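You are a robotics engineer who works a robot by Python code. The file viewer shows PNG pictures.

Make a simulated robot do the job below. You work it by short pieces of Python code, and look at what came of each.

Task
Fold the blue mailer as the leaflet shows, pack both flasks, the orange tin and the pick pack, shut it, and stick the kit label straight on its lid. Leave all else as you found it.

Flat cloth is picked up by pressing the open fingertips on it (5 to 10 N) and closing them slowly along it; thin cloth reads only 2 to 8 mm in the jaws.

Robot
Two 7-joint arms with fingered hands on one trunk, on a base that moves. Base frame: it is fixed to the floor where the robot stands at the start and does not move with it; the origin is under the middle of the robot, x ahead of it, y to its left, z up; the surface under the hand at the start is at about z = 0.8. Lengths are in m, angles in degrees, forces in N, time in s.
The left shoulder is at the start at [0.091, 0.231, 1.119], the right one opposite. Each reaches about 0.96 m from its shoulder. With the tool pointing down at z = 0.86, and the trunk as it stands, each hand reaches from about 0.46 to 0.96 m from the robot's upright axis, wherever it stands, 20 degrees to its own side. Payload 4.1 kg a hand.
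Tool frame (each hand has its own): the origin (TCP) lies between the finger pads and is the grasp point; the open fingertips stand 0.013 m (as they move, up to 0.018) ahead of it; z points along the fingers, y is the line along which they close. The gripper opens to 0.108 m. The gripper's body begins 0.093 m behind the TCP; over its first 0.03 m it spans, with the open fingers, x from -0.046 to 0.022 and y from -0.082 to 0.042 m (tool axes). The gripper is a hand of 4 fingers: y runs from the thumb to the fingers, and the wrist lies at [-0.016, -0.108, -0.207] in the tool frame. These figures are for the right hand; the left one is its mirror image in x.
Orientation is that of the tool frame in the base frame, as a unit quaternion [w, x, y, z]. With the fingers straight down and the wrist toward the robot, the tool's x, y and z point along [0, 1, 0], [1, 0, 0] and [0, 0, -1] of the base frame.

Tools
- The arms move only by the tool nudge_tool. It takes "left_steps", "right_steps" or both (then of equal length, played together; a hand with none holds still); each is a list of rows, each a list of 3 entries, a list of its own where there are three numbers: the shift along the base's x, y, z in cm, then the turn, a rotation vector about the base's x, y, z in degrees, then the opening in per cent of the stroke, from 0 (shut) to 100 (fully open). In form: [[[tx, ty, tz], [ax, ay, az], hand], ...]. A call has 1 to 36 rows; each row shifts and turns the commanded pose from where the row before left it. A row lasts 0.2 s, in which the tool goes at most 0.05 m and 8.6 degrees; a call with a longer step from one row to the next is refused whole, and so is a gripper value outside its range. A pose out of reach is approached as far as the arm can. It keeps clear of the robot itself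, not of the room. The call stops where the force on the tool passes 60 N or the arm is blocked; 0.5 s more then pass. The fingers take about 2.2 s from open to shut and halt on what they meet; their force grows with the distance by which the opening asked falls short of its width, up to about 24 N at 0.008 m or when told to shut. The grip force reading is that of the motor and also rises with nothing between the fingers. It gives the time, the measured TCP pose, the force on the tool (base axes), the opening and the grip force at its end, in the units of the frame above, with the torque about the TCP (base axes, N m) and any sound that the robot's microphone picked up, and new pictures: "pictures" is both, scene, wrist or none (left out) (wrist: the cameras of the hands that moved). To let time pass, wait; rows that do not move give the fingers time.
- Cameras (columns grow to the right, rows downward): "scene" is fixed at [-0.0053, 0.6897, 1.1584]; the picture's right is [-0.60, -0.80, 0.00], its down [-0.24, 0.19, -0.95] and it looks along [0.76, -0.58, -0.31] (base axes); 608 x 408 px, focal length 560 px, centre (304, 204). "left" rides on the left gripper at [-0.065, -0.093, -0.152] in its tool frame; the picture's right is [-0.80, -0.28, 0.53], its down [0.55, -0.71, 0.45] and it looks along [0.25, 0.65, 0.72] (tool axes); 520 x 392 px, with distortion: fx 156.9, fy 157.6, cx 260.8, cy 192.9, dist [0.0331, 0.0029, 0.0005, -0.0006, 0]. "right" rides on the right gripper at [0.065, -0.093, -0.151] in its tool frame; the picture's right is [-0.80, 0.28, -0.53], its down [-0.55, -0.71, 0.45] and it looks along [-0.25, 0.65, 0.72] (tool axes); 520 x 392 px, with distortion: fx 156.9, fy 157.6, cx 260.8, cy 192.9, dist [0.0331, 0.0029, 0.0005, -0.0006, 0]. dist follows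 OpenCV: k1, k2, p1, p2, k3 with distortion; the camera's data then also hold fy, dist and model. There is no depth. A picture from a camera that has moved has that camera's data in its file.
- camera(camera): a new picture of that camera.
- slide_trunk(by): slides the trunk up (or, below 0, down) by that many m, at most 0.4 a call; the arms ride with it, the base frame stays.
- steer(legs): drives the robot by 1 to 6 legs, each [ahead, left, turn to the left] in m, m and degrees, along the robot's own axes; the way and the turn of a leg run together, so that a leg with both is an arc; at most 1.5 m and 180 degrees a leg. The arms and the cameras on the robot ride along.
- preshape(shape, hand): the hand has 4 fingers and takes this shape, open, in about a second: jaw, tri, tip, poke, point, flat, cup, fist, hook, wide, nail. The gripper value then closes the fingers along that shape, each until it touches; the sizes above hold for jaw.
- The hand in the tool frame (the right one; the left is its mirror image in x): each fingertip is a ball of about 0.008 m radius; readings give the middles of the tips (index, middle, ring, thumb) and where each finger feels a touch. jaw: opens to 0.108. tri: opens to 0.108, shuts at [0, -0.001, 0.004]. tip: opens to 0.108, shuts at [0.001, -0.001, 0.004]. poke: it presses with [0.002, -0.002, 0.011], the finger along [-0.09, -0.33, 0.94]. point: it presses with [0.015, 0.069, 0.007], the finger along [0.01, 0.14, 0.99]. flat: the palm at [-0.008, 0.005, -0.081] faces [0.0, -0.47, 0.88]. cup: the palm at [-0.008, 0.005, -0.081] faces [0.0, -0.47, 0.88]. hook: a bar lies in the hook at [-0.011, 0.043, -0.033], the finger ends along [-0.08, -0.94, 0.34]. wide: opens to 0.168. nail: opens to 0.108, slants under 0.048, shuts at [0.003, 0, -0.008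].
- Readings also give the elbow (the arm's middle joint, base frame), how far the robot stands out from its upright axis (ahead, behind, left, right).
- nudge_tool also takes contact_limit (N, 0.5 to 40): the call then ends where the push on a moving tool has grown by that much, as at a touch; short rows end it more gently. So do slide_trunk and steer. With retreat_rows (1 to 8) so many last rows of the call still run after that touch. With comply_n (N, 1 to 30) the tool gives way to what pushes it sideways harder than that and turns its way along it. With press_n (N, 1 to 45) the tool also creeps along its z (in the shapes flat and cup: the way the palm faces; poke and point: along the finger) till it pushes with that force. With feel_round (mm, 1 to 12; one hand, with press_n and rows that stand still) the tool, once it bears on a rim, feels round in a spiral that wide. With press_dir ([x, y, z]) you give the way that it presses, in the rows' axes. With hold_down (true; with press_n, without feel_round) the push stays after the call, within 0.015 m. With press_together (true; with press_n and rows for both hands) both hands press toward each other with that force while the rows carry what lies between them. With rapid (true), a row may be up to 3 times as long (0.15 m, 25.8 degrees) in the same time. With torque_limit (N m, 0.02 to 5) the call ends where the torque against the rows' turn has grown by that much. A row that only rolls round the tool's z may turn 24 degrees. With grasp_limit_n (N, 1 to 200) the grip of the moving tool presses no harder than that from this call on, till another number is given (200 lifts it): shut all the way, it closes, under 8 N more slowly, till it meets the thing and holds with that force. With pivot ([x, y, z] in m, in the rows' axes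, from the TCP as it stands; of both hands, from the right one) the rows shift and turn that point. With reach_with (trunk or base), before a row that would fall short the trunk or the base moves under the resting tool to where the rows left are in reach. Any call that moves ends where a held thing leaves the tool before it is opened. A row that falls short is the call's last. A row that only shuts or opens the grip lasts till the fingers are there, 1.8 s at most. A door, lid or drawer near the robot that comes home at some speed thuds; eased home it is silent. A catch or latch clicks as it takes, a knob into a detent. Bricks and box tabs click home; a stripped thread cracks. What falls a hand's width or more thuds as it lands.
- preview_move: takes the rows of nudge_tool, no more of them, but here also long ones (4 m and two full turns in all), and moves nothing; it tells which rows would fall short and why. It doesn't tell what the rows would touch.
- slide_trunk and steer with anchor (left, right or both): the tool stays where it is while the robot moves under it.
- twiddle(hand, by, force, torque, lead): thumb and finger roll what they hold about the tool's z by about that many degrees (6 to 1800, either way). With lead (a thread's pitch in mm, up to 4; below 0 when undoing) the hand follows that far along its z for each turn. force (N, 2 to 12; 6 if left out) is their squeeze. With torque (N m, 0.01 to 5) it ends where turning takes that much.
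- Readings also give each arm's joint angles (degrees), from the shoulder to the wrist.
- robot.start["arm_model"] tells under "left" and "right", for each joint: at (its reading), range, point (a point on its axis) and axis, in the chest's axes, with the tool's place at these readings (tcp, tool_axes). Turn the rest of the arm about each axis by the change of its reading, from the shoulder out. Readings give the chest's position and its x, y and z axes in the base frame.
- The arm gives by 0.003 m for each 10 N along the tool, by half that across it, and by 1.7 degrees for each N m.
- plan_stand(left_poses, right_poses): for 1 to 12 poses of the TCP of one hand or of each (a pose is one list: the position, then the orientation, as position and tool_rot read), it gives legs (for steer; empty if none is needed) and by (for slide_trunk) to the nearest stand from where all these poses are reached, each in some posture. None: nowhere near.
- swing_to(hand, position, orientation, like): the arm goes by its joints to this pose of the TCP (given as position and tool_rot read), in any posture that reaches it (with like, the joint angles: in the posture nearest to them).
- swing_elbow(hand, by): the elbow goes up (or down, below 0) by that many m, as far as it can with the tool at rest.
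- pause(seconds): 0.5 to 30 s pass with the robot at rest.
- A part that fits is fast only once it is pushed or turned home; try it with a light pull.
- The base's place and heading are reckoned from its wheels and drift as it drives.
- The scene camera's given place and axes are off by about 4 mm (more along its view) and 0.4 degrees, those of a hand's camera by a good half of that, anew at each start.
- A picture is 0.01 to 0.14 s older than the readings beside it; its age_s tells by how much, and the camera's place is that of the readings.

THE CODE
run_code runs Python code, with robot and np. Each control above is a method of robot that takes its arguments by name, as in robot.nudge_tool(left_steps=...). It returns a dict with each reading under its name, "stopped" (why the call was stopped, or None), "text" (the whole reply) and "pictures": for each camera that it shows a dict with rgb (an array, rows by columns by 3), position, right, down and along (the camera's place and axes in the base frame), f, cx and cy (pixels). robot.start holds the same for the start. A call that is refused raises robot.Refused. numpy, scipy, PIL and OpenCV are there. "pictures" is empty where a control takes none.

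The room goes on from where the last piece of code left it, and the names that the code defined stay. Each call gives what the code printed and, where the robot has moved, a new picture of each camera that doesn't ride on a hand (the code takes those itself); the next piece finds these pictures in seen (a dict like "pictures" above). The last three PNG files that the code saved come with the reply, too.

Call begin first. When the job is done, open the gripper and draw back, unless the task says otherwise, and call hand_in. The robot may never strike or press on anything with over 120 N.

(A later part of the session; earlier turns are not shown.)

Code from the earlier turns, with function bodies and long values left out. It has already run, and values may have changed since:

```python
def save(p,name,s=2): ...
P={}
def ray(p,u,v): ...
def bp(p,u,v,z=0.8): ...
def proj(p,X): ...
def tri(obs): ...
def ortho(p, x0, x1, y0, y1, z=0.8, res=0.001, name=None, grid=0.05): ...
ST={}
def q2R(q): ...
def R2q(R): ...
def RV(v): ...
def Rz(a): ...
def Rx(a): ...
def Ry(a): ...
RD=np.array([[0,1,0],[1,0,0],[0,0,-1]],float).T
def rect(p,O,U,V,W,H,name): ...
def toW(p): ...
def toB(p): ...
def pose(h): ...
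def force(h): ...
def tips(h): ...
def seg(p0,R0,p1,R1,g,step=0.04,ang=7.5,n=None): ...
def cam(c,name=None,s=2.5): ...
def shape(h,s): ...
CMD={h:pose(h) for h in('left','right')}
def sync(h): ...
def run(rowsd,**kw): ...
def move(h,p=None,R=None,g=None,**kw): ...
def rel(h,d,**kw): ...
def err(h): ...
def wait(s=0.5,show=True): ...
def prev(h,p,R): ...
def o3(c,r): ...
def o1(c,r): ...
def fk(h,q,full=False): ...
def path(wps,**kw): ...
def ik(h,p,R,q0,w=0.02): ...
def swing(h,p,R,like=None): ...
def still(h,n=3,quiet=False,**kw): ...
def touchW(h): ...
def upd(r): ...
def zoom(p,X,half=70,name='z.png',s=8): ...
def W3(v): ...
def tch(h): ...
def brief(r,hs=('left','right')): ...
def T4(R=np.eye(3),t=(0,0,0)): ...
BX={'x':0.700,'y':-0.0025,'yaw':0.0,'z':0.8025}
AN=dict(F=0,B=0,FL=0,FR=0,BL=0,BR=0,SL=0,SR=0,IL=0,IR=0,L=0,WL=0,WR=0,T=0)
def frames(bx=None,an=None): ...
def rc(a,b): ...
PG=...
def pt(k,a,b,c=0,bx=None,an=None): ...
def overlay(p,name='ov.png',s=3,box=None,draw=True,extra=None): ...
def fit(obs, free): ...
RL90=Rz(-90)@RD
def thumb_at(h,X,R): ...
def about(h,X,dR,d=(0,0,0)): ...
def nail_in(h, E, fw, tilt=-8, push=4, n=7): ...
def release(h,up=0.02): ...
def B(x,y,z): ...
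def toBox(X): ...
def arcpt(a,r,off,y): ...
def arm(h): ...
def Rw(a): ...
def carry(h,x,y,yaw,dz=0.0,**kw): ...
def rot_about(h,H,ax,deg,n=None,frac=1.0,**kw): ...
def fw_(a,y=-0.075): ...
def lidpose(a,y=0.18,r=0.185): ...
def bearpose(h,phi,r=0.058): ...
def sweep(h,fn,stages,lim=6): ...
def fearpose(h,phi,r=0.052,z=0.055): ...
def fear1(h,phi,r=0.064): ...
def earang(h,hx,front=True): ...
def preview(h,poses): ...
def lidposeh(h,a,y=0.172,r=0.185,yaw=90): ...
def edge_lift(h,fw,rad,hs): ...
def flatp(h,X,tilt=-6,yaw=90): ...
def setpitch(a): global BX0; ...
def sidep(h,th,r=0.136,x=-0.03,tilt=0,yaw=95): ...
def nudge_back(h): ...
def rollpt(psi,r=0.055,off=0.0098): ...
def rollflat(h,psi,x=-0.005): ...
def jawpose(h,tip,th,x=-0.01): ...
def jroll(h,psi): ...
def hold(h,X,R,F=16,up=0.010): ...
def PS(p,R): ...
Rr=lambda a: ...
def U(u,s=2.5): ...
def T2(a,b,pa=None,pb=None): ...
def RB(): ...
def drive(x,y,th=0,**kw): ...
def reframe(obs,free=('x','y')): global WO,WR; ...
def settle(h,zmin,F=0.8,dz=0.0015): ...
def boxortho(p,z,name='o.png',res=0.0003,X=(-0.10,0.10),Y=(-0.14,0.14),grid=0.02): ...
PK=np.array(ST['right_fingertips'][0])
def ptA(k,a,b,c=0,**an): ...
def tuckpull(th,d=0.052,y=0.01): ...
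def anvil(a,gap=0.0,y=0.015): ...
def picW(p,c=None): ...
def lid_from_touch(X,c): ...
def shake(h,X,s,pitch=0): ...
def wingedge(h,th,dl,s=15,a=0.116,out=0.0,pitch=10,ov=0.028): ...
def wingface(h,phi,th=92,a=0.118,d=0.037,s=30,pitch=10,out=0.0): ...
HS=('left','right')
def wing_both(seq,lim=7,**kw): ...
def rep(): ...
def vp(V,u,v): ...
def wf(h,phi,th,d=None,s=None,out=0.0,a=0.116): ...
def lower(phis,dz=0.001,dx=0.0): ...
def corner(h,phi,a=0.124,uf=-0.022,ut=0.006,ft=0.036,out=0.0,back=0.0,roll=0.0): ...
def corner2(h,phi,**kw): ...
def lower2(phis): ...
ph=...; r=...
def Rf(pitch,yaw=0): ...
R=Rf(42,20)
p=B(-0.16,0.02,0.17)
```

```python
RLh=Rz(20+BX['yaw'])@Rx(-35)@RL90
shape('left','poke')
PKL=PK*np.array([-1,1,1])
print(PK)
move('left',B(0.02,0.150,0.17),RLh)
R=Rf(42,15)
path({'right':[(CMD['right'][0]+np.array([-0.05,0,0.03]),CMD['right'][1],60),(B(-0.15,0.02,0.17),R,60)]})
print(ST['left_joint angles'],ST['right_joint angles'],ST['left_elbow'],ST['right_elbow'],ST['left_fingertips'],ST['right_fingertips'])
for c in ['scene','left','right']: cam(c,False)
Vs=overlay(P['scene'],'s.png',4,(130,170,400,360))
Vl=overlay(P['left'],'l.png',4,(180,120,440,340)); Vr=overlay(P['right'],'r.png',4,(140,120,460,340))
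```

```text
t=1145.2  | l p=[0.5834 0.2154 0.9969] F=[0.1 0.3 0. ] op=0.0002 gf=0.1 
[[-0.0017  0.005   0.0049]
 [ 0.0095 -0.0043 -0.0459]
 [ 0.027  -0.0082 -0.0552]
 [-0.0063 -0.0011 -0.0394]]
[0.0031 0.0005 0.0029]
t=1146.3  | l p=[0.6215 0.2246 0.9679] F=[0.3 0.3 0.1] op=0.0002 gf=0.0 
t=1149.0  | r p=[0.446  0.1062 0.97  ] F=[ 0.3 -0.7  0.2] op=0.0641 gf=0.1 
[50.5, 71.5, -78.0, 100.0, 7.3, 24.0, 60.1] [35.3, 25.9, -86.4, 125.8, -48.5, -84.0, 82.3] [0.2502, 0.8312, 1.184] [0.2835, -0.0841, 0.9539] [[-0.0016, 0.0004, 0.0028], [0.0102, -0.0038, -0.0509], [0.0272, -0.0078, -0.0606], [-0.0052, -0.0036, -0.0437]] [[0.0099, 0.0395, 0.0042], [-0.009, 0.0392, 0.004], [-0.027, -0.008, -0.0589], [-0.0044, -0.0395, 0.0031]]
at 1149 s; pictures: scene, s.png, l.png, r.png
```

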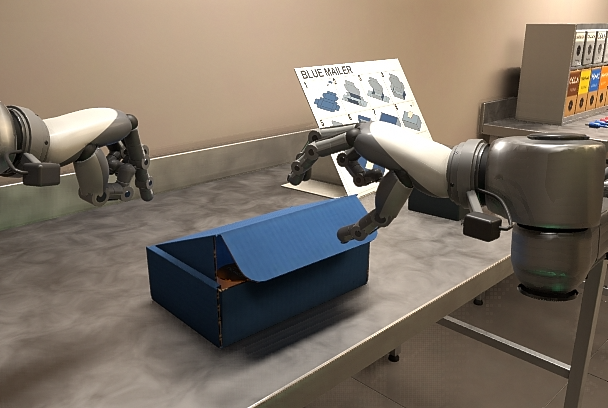

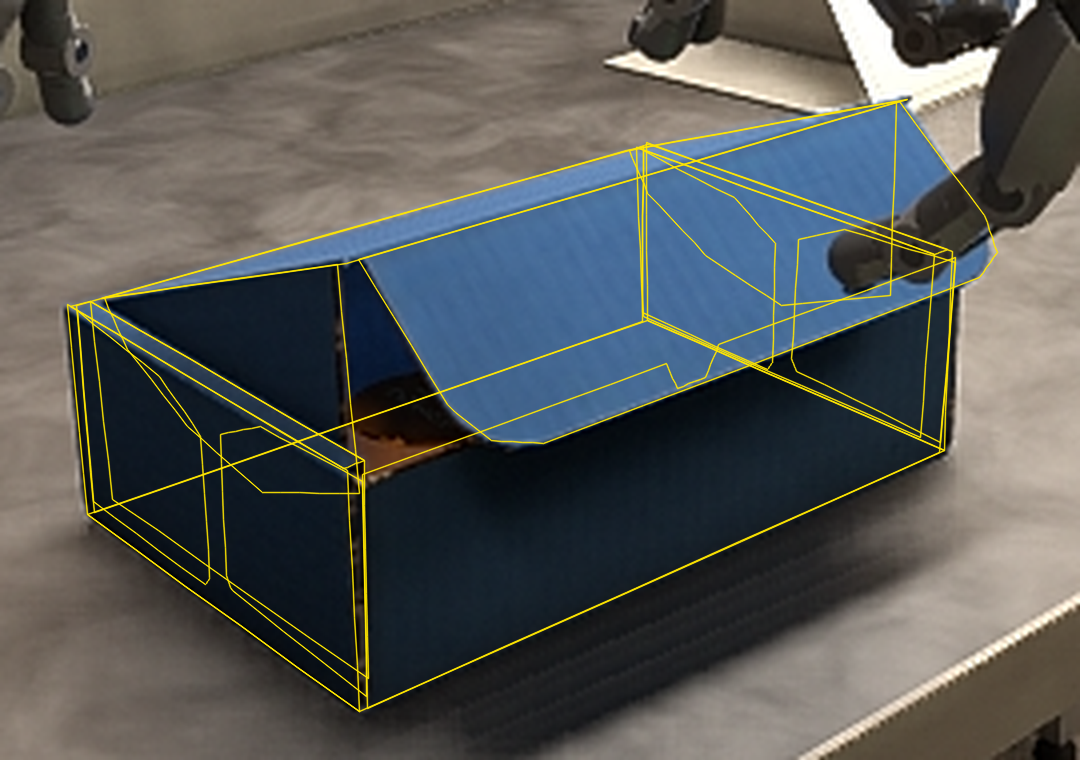

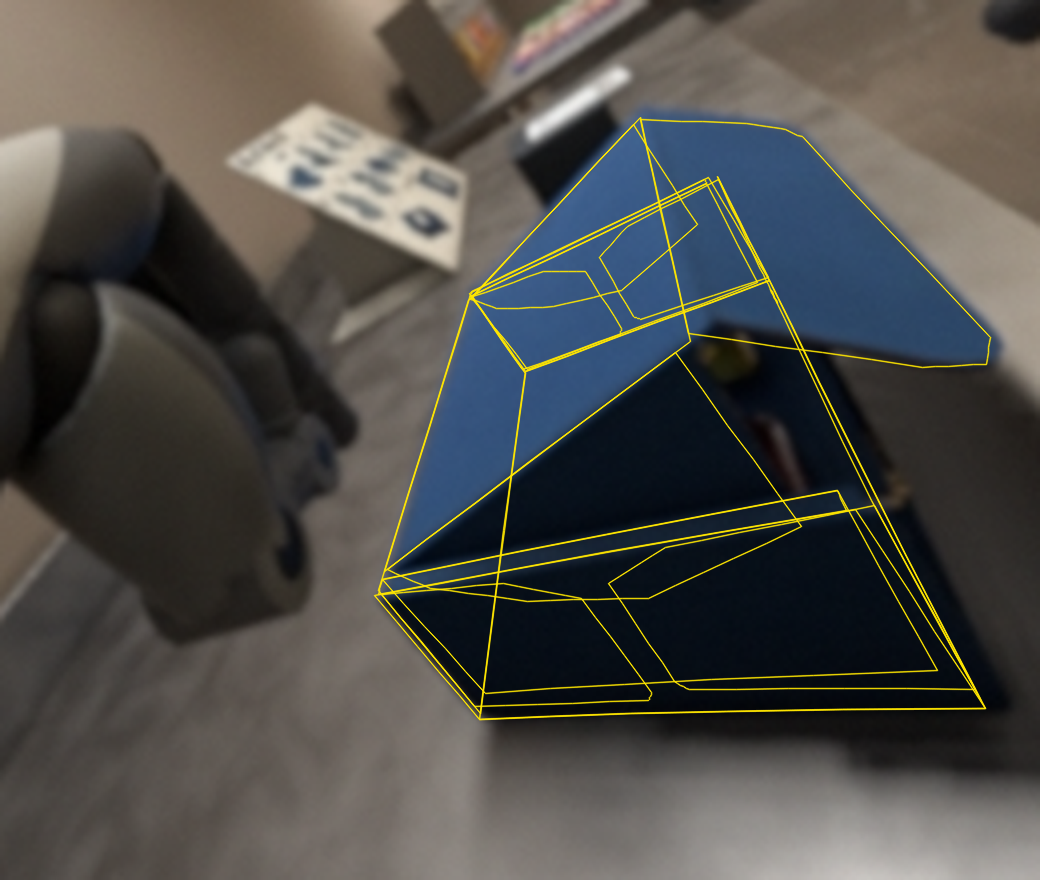

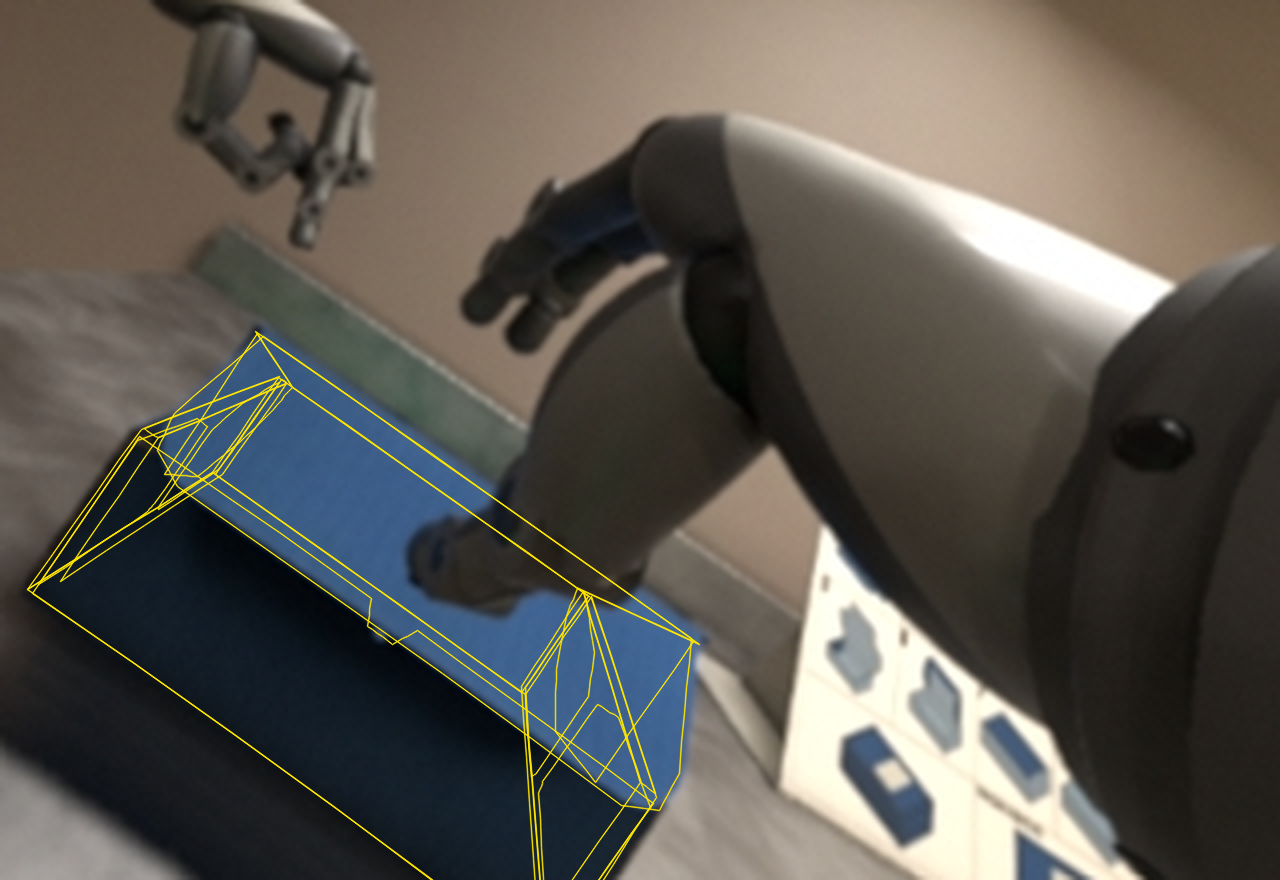

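```python
BX['x']-=0.001
PKL=np.array(ST['left_fingertips'][0])
def lp(x,y,z): return B(x,y,z)-RLh@PKL
move('left',lp(0.02,0.128,0.115),RLh); move('left',lp(0.02,0.1250,0.094),RLh)
move('left',lp(0.02,0.1250,0.082),RLh,contact_limit=3,step=0.003); rep()
r=upd(robot.swing_elbow(hand='right',by=0.08)); print(r['text'][:200]); print(ST['right_joint angles'],ST['right_elbow']); sync('right')
overlay(cam('scene',False),'s.png',4,(100,150,400,360))
overlay(cam('left',False),'l.png',4,(180,120,440,340))
```

```text
t=1150.3  | l p=[0.6204 0.2067 0.9139] F=[0.5 0.  0.7] op=0.0002 gf=0.1 
t=1151.1  | l p=[0.6202 0.2029 0.8929] F=[ 0.2  0.1 -0.4] op=0.0002 gf=0.0 
t=1152.8 STOP stopped in row 5 (left hand): the force on the tool changed by as much | l p=[0.6225 0.2024 0.8877] F=[0.4 0.6 2.5] op=0.0002 gf=0.1 tch=[[0.62, 0.1995, 0.8798], None, None, None] 
[[array([0.02 , 0.123, 0.08 ])], None] [0.4 0.6 2.5] [0.9 0.5 0. ]
time: 1153.8
left_position: [0.6059, 0.4511, 0.8864]
left_tool_rot: [0.295, 0.93, 0.208, 0.066]
left_contact_force: [-0.3, 2.2, 1.2]
left_torque: [0.02, 0.01, 0.01]
left_opening: 0.0002
left_grip_forc
[52.1, 27.6, -101.6, 126.8, -42.5, -96.6, 97.4] [0.3678, -0.0708, 1.0284]
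at 1154 s; pictures: scene, s.png, l.png
```

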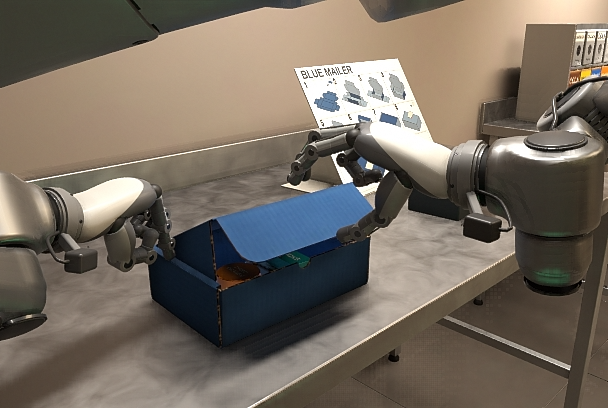

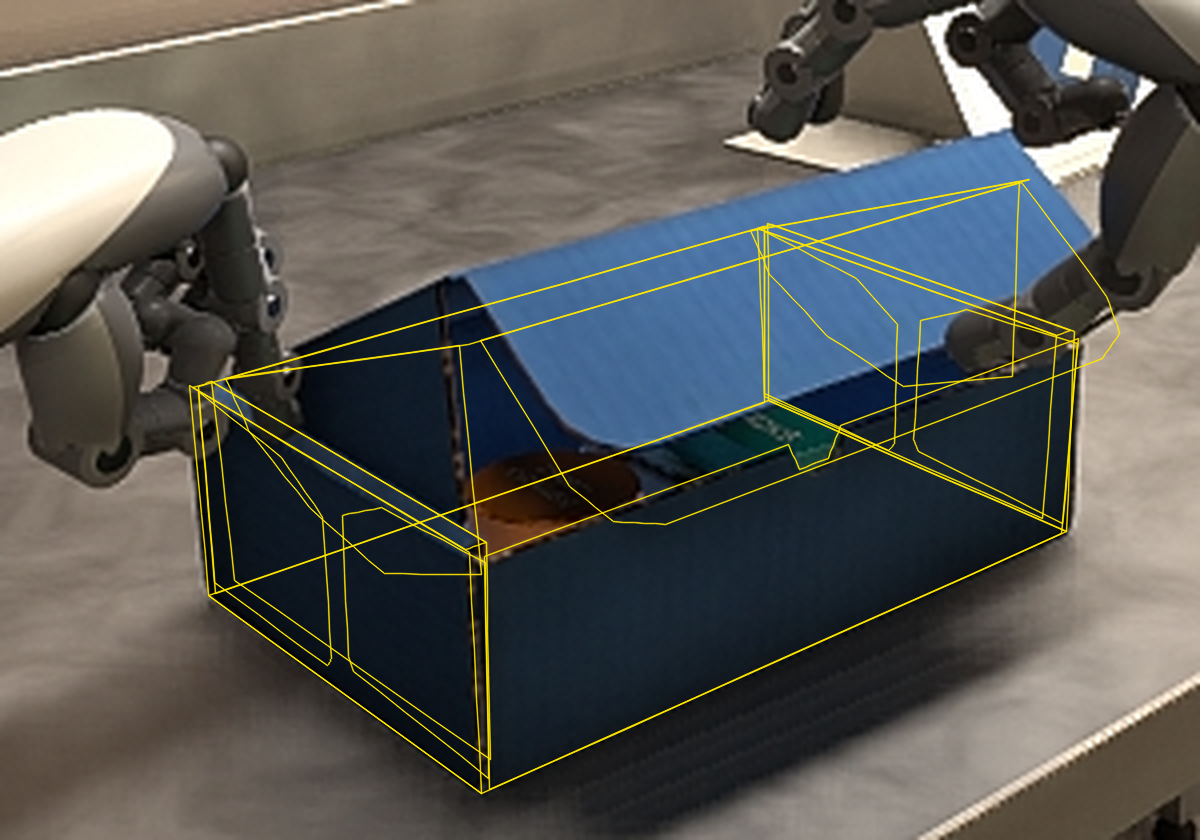

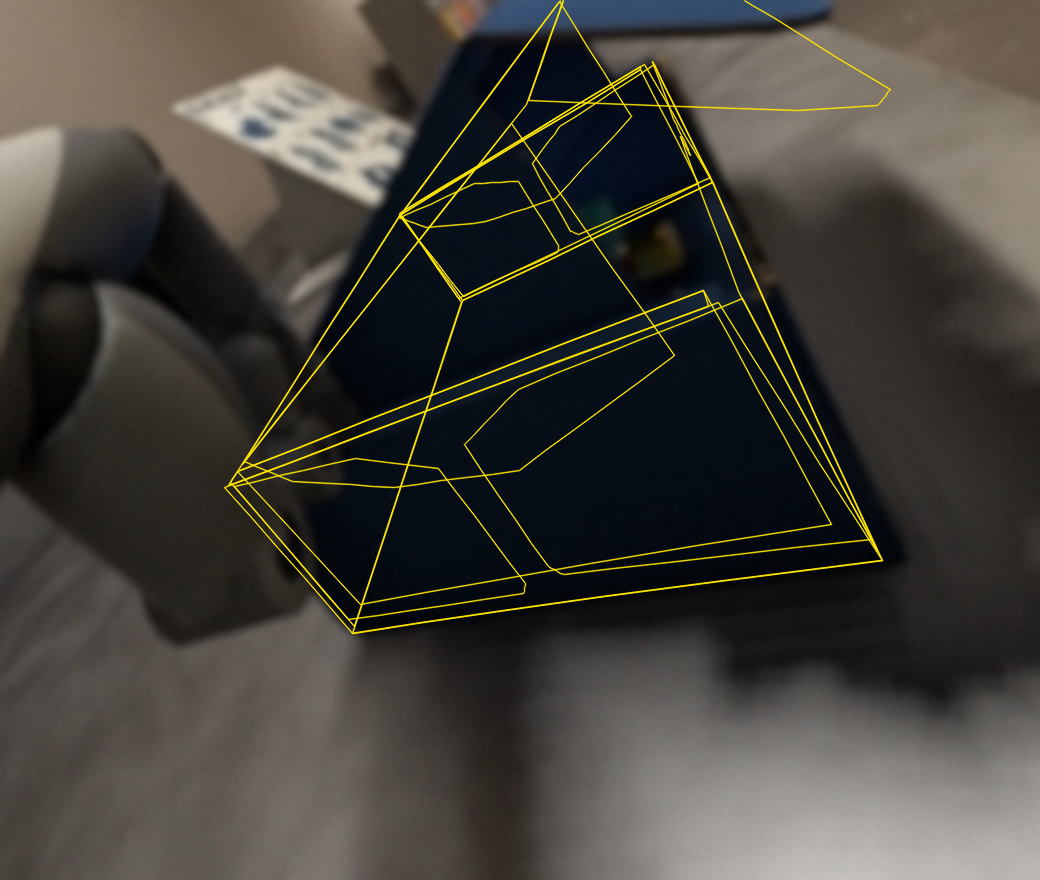

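```python
still('left',6,press_n=20,hold_down=True,press_dir=[0,0,-1]); rep()
RT=Rf(56,15)
def thumbpose(phi,th,d,y0=0.058,R=None,off=-0.0095):
    R=RT if R is None else R
    return ptA('T',d,y0,off,L=180-AN['B']-phi,T=th)-R@np.array(ST['right_fingertips'][3])
move('right',B(-0.12,0.055,0.20),RT,55); still('right',2)
preview('right',[(thumbpose(29,th,d),RT) for th,d in ((40,0.05),(60,0.048),(80,0.043),(100,0.038))]+[(thumbpose(20,98,0.038),RT)])
print(ST['right_joint angles'],ST['right_elbow'])
AN['L']=180-AN['B']-28
Vs=overlay(cam('scene',False),'s.png',4,(100,150,400,360))
Vl=overlay(cam('left',False),'l.png',4,(180,60,440,300))
```

```text
t=1155.5  | l p=[0.6208 0.2028 0.8842] F=[-2.2  3.  15.7] op=0.0002 gf=0.0 tch=[[0.6211, 0.1962, 0.8769], None, None, None] 
[[array([0.021, 0.12 , 0.077])], None] [-1.8  3.2 19.7] [-0.  -0.5 -0.2]
t=1157.1  | r p=[0.4753 0.1368 1.0023] F=[-0.3  0.5  0.4] op=0.0592 gf=0.0 
t=1158.1  | r p=[0.4755 0.1363 1.0023] F=[ 0.  -0.2  0. ] op=0.0592 gf=0.1 
every row is in reach
right fingertips at the last pose, as now bent (base frame): [[0.561, 0.406, 0.938], [0.567, 0.389, 0.938], [0.505, 0.347, 0.966], [0.506, 0.372, 0.897]]
[58.0, 23.7, -88.9, 130.1, -16.3, -98.3, 90.1] [0.395, -0.0347, 1.0538]
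at 1158 s; pictures: scene, s.png, l.png
```

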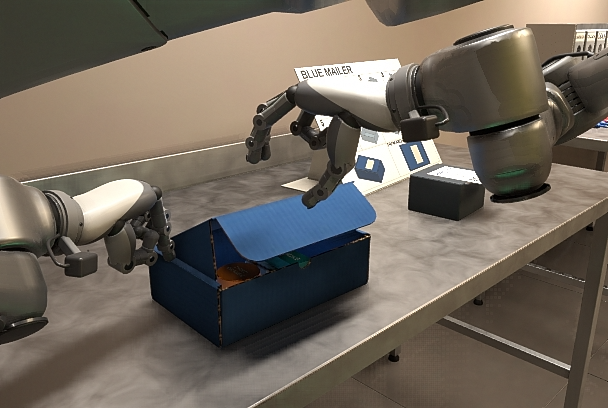

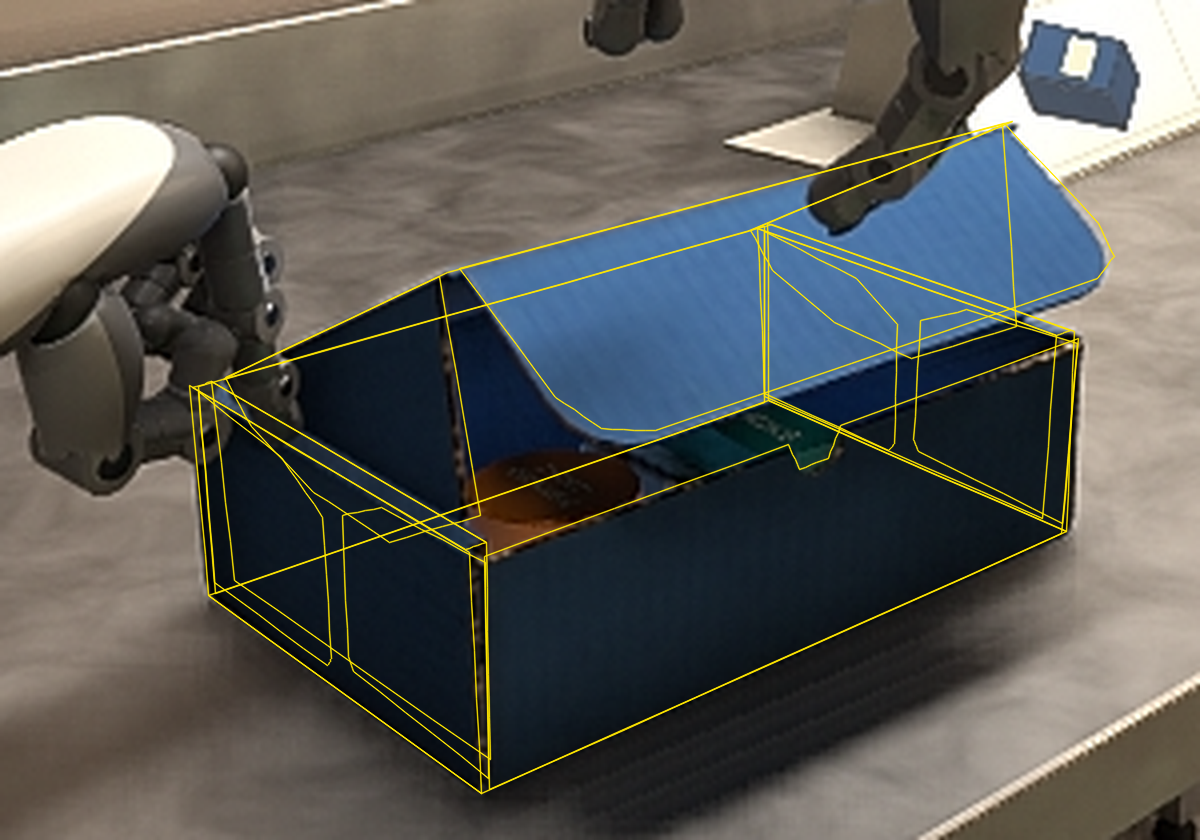

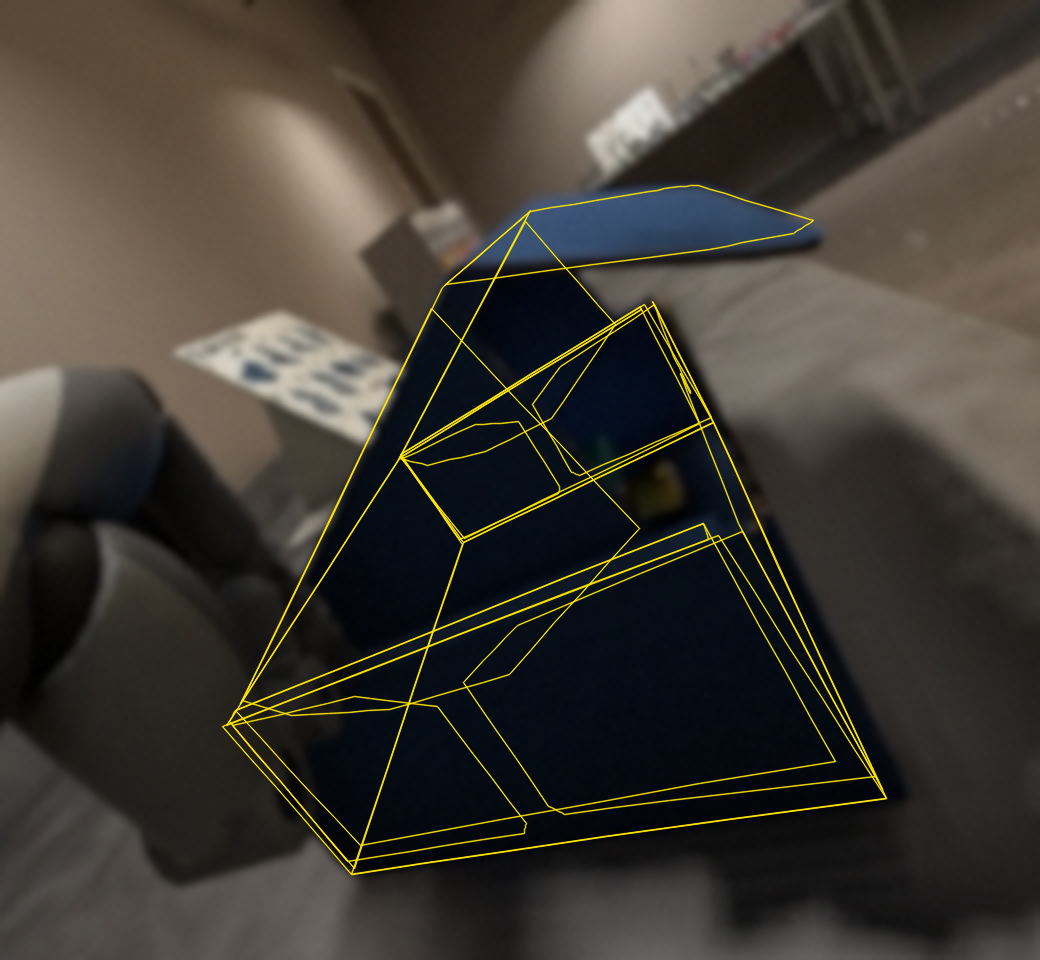

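```python
def dd(th): return np.interp(th,[60,100],[0.049,0.037])
move('right',thumbpose(28.5,45,0.049),RT,quiet=True)
for th in (56,63,70,77,84):
    r=move('right',thumbpose(28.5,th,dd(th)),RT,step=0.003,quiet=True); print(th,r['stopped'],'reach' in r['text'],end=' '); rep()
    if r['stopped']: break
AN['T']=th-3
Vs=overlay(cam('scene',False),'s.png',4,(100,150,400,360))
Vl=overlay(cam('left',False),'l.png',4,(180,60,440,300))
```

```text
56 None False [[array([0.021, 0.122, 0.077])], None] [ 0.9  1.  20.7] [0.3 0.5 1.1]
63 None False [[array([0.019, 0.121, 0.078])], [array([-0.098,  0.051,  0.127])]] [-0.2  2.3 19.6] [-2.   0.4  0.9]
70 None False [[array([0.021, 0.119, 0.078])], [array([-0.096,  0.051,  0.122])]] [-0.   3.1 20.2] [-1.  -0.7  0.9]
77 None False [[array([0.02 , 0.121, 0.078])], [array([-0.093,  0.051,  0.121])]] [ 0.7  2.8 19.9] [-1.4 -0.6  0.8]
84 None False [[array([0.023, 0.12 , 0.079])], [array([-0.087,  0.054,  0.118])]] [ 1.6  2.4 20.2] [-3.7 -0.3  0.4]
at 1164 s; pictures: scene, s.png, l.png
```

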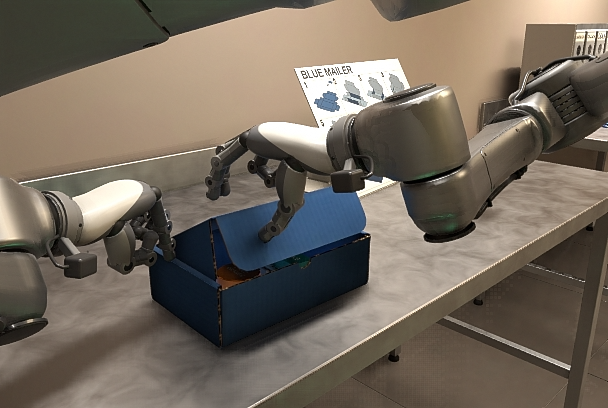

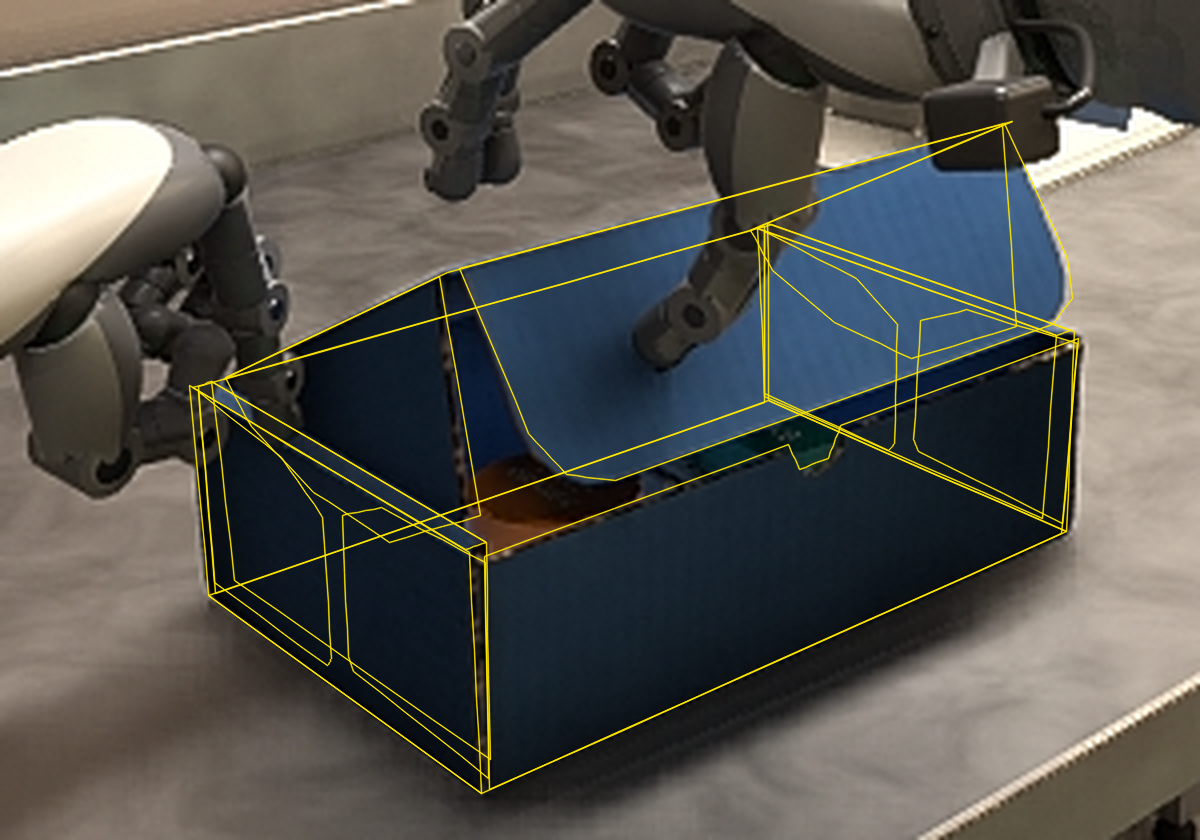

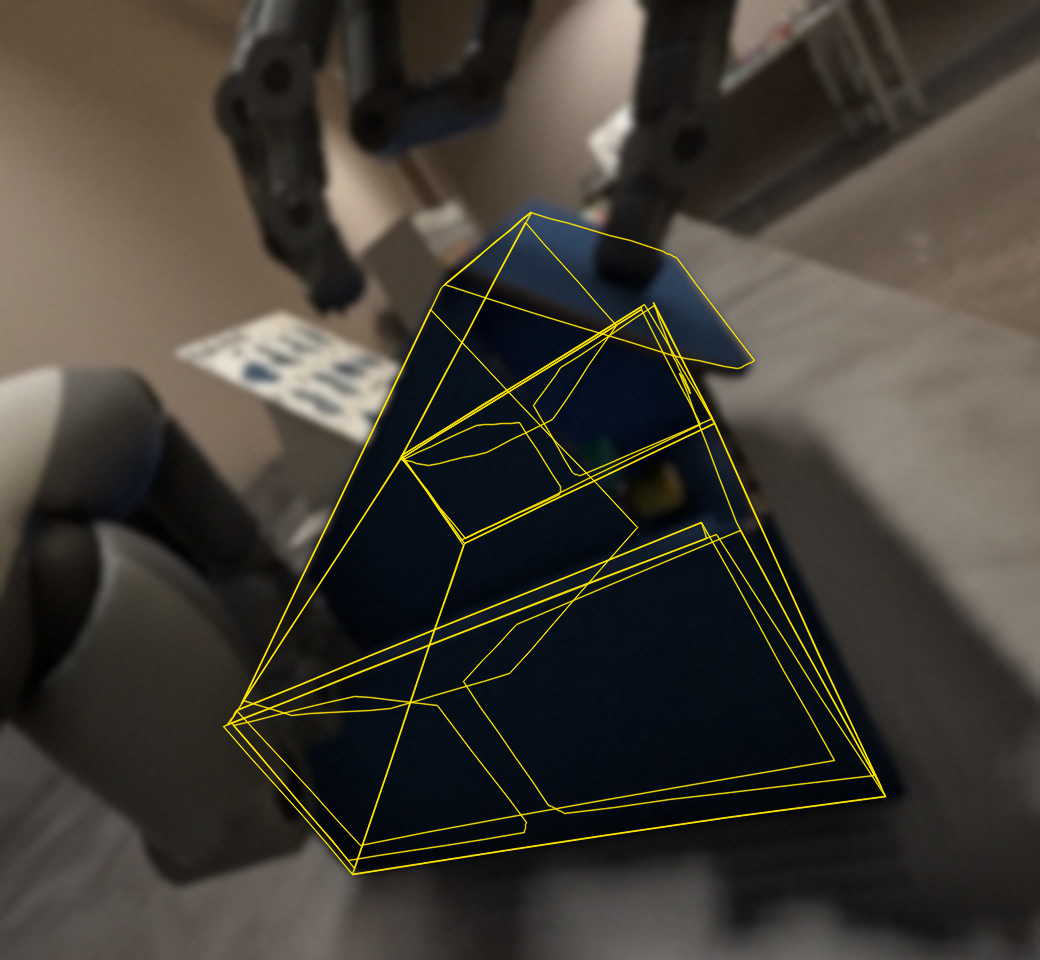

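```python
for th in (90,96,102):
    r=move('right',thumbpose(28.5,th,dd(th)),RT,step=0.003,quiet=True); print(th,r['stopped'],'reach' in r['text'],end=' '); rep()
    if r['stopped']: break
AN['T']=th-3
print(toBox(pt('T',0.07,0)),toBox(pt('F',0.076,0)))
Vs=overlay(cam('scene',False),'s.png',4,(100,150,400,360))
Vl=overlay(cam('left',False),'l.png',6,(260,90,420,230)); overlay(P['left'],'l2.png',6,(260,90,420,230),draw=False)
```

```text
90 None False [[array([0.023, 0.118, 0.079])], [array([-0.083,  0.054,  0.118])]] [ 0.6  1.3 20.6] [-4.2  1.3  1.8]
96 None False [[array([0.022, 0.117, 0.078])], [array([-0.078,  0.057,  0.119])]] [ 2.9  1.  20.2] [-3.7 -1.9  1.7]
102 None False [[array([0.022, 0.119, 0.078])], [array([-0.072,  0.057,  0.12 ])]] [ 2.   1.  21.6] [-5.9 -0.5  1.7]
[-0.0824  0.      0.0855] [-0.0849 -0.      0.0774]
at 1167 s; pictures: scene, s.png, l.png, l2.png
```

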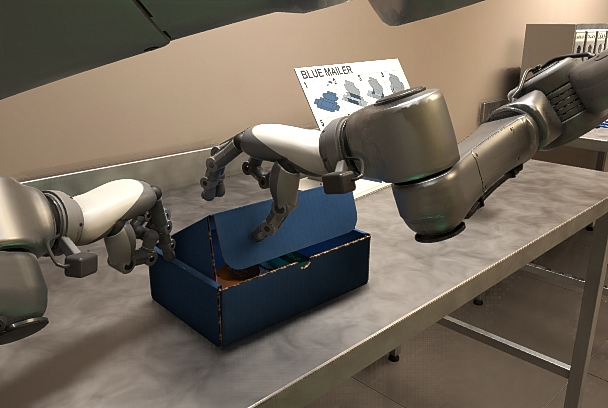

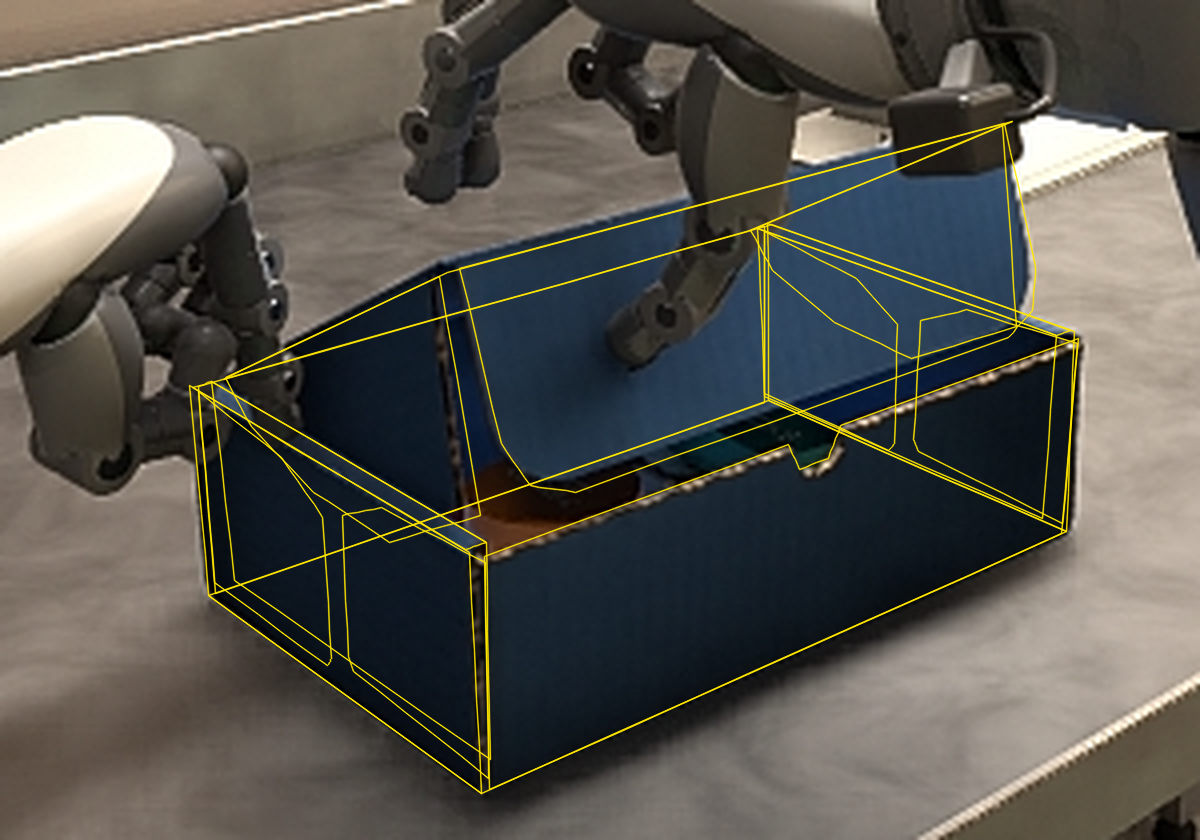

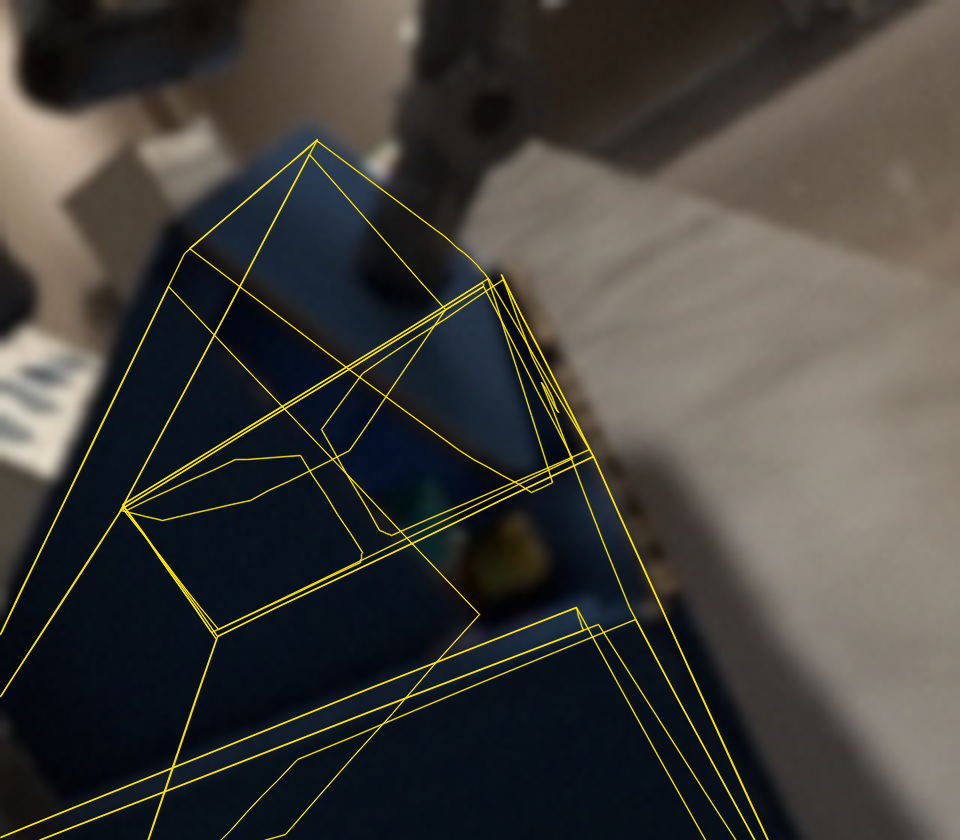

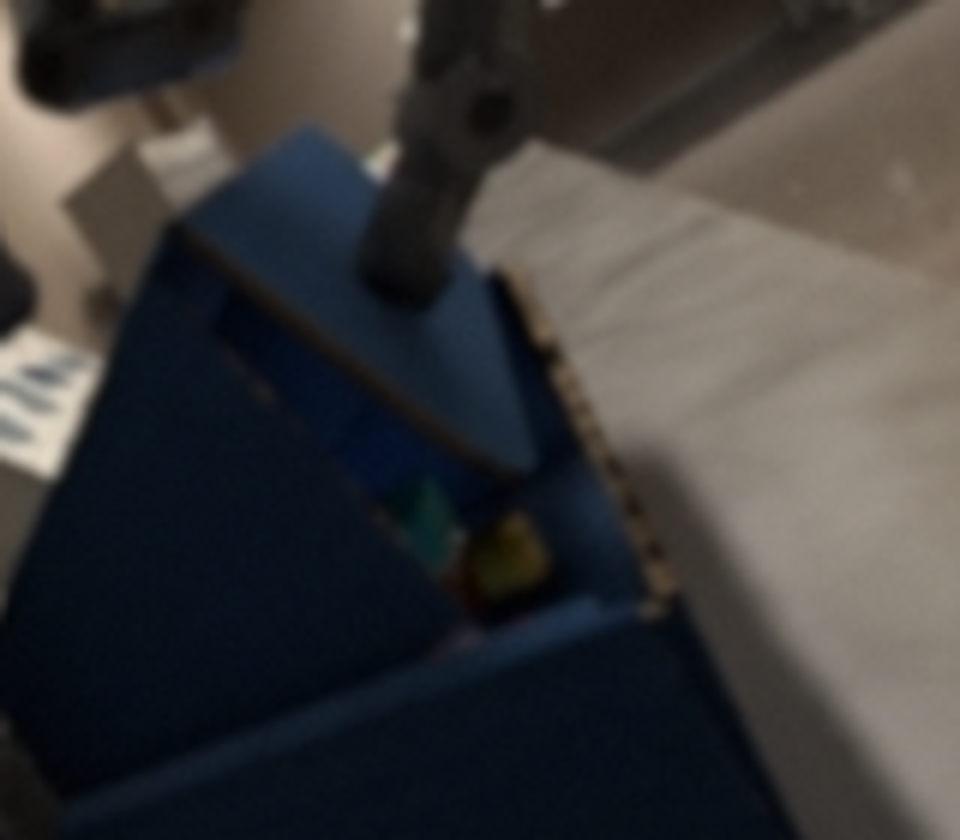

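```python
for ph in (26,23.5,21,19):
    r=move('right',thumbpose(ph,102,0.037),RT,step=0.003,quiet=True); print(ph,r['stopped'],'reach' in r['text'],end=' '); rep()
    if r['stopped']: break
AN['T']=100; AN['L']=180-AN['B']-20
Vs=overlay(cam('scene',False),'s.png',4,(100,150,400,360))
Vl=overlay(cam('left',False),'l2.png',6,(260,90,420,230),draw=False)
```

```text
26 None False [[array([0.019, 0.119, 0.08 ])], [array([-0.072,  0.059,  0.115])]] [ 7.5  1.5 20.4] [-4.3  0.7  2.1]
23.5 None False [[array([0.021, 0.12 , 0.079])], [array([-0.077,  0.058,  0.107])]] [-3.4 -3.8 20.2] [-1.9 -0.6  1.7]
21 None False [[array([0.02 , 0.12 , 0.079])], [array([-0.079,  0.056,  0.099])]] [-3.  -3.6 18.7] [-1.9  0.1  0.2]
19 None False [[array([0.02 , 0.12 , 0.079])], [array([-0.078,  0.058,  0.094])]] [-4.  -4.9 19. ] [-2.6  1.2  2.2]
at 1172 s; pictures: scene, s.png, l2.png
```

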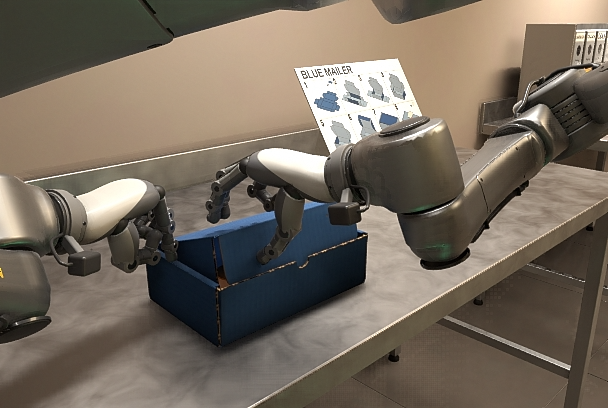

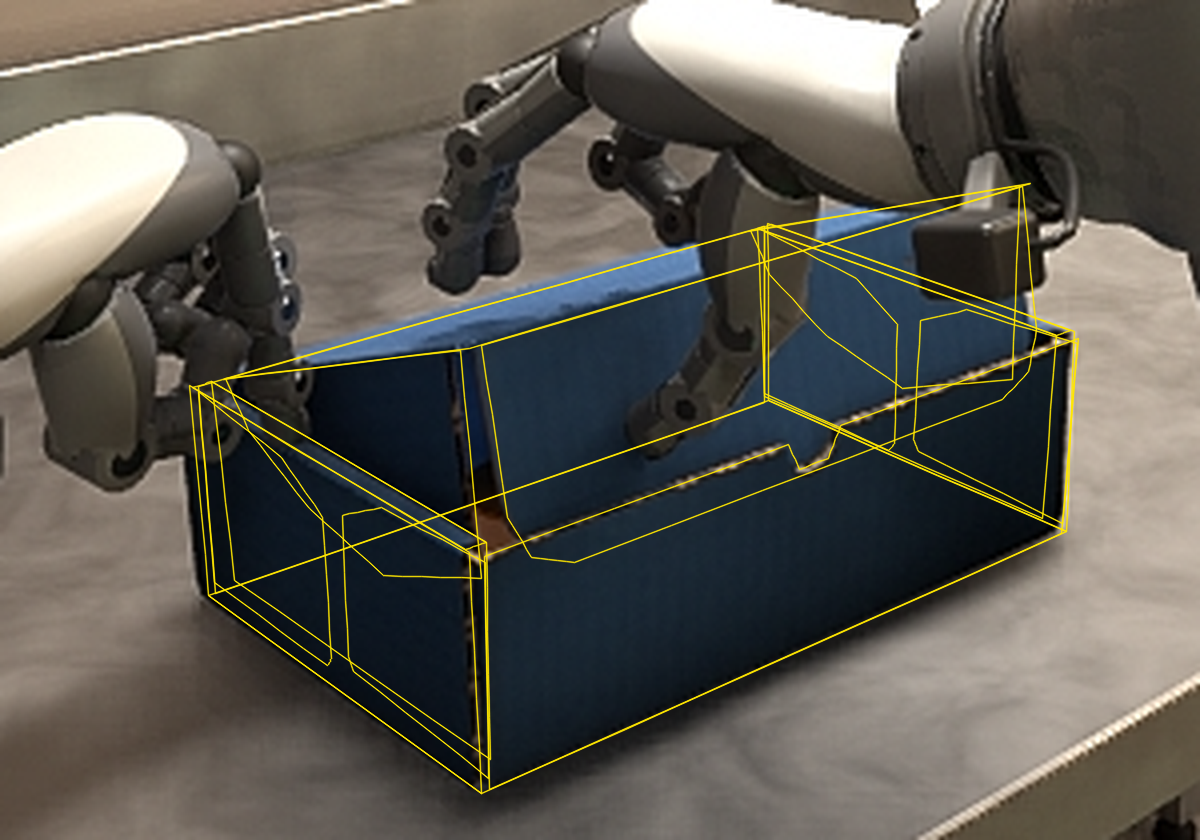

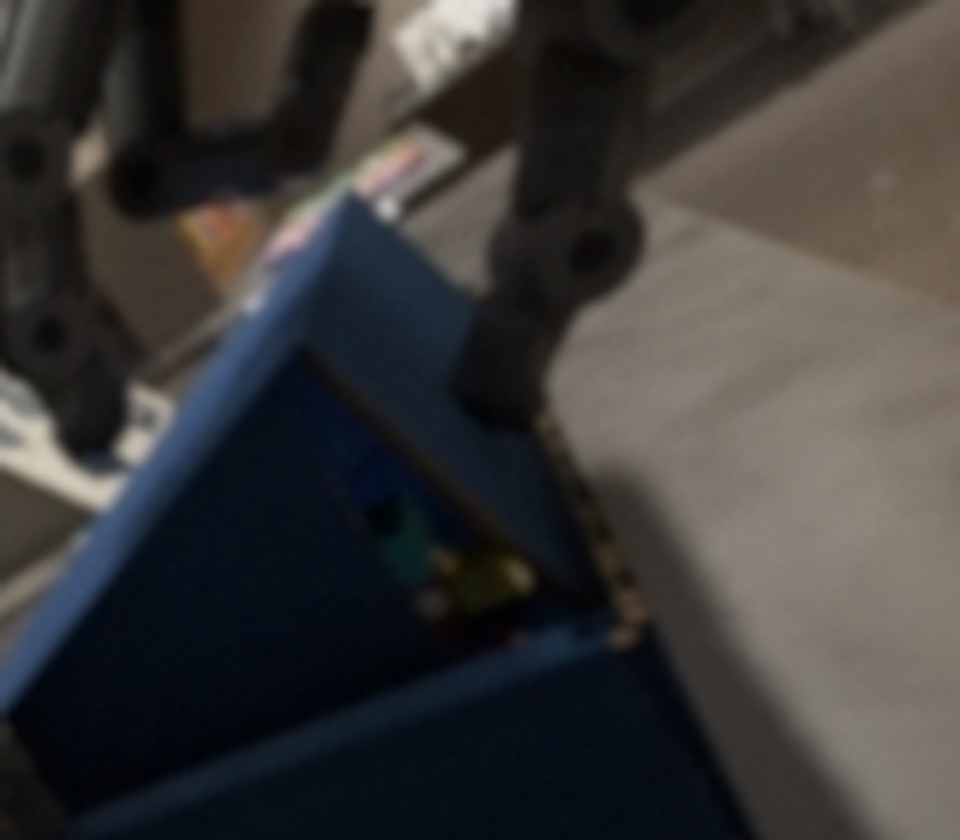

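```python
BX['x']+=0.002
th0=tips('right')[3]; R1=Rf(64,12); T3=np.array(ST['right_fingertips'][3]); FM=np.mean(ST['right_fingertips'][:2],0)
def lidpose(phi,a,y,R,off=-0.0095): return ptA('L',a,y,off,L=180-AN['B']-phi)-R@FM
R2=Rf(80,10)
r=path({'right':[(th0+np.array([-0.007,0,0])-R1@T3,R1,55),(lidpose(19.5,0.125,0.06,R2),R2,55)]},step=0.003,ang=2.5); rep()
release('left',0.004); rel('left',[0,0.03,0.05]); 
Vs=overlay(cam('scene',False),'s.png',4,(100,150,400,360))
```

```text
t=1174.9  | r p=[0.5278 0.1334 0.926 ] F=[0.3 0.8 0.3] op=0.0600 gf=0.1 
[[array([0.018, 0.12 , 0.079])], None] [-3.8 -4.7 20.6] [0.3 0.8 0.3]
t=1176.6  | l p=[0.6213 0.2351 0.9375] F=[-0.1 -0.5 -0.1] op=0.0002 gf=0.0
at 1177 s; pictures: scene, s.png
```

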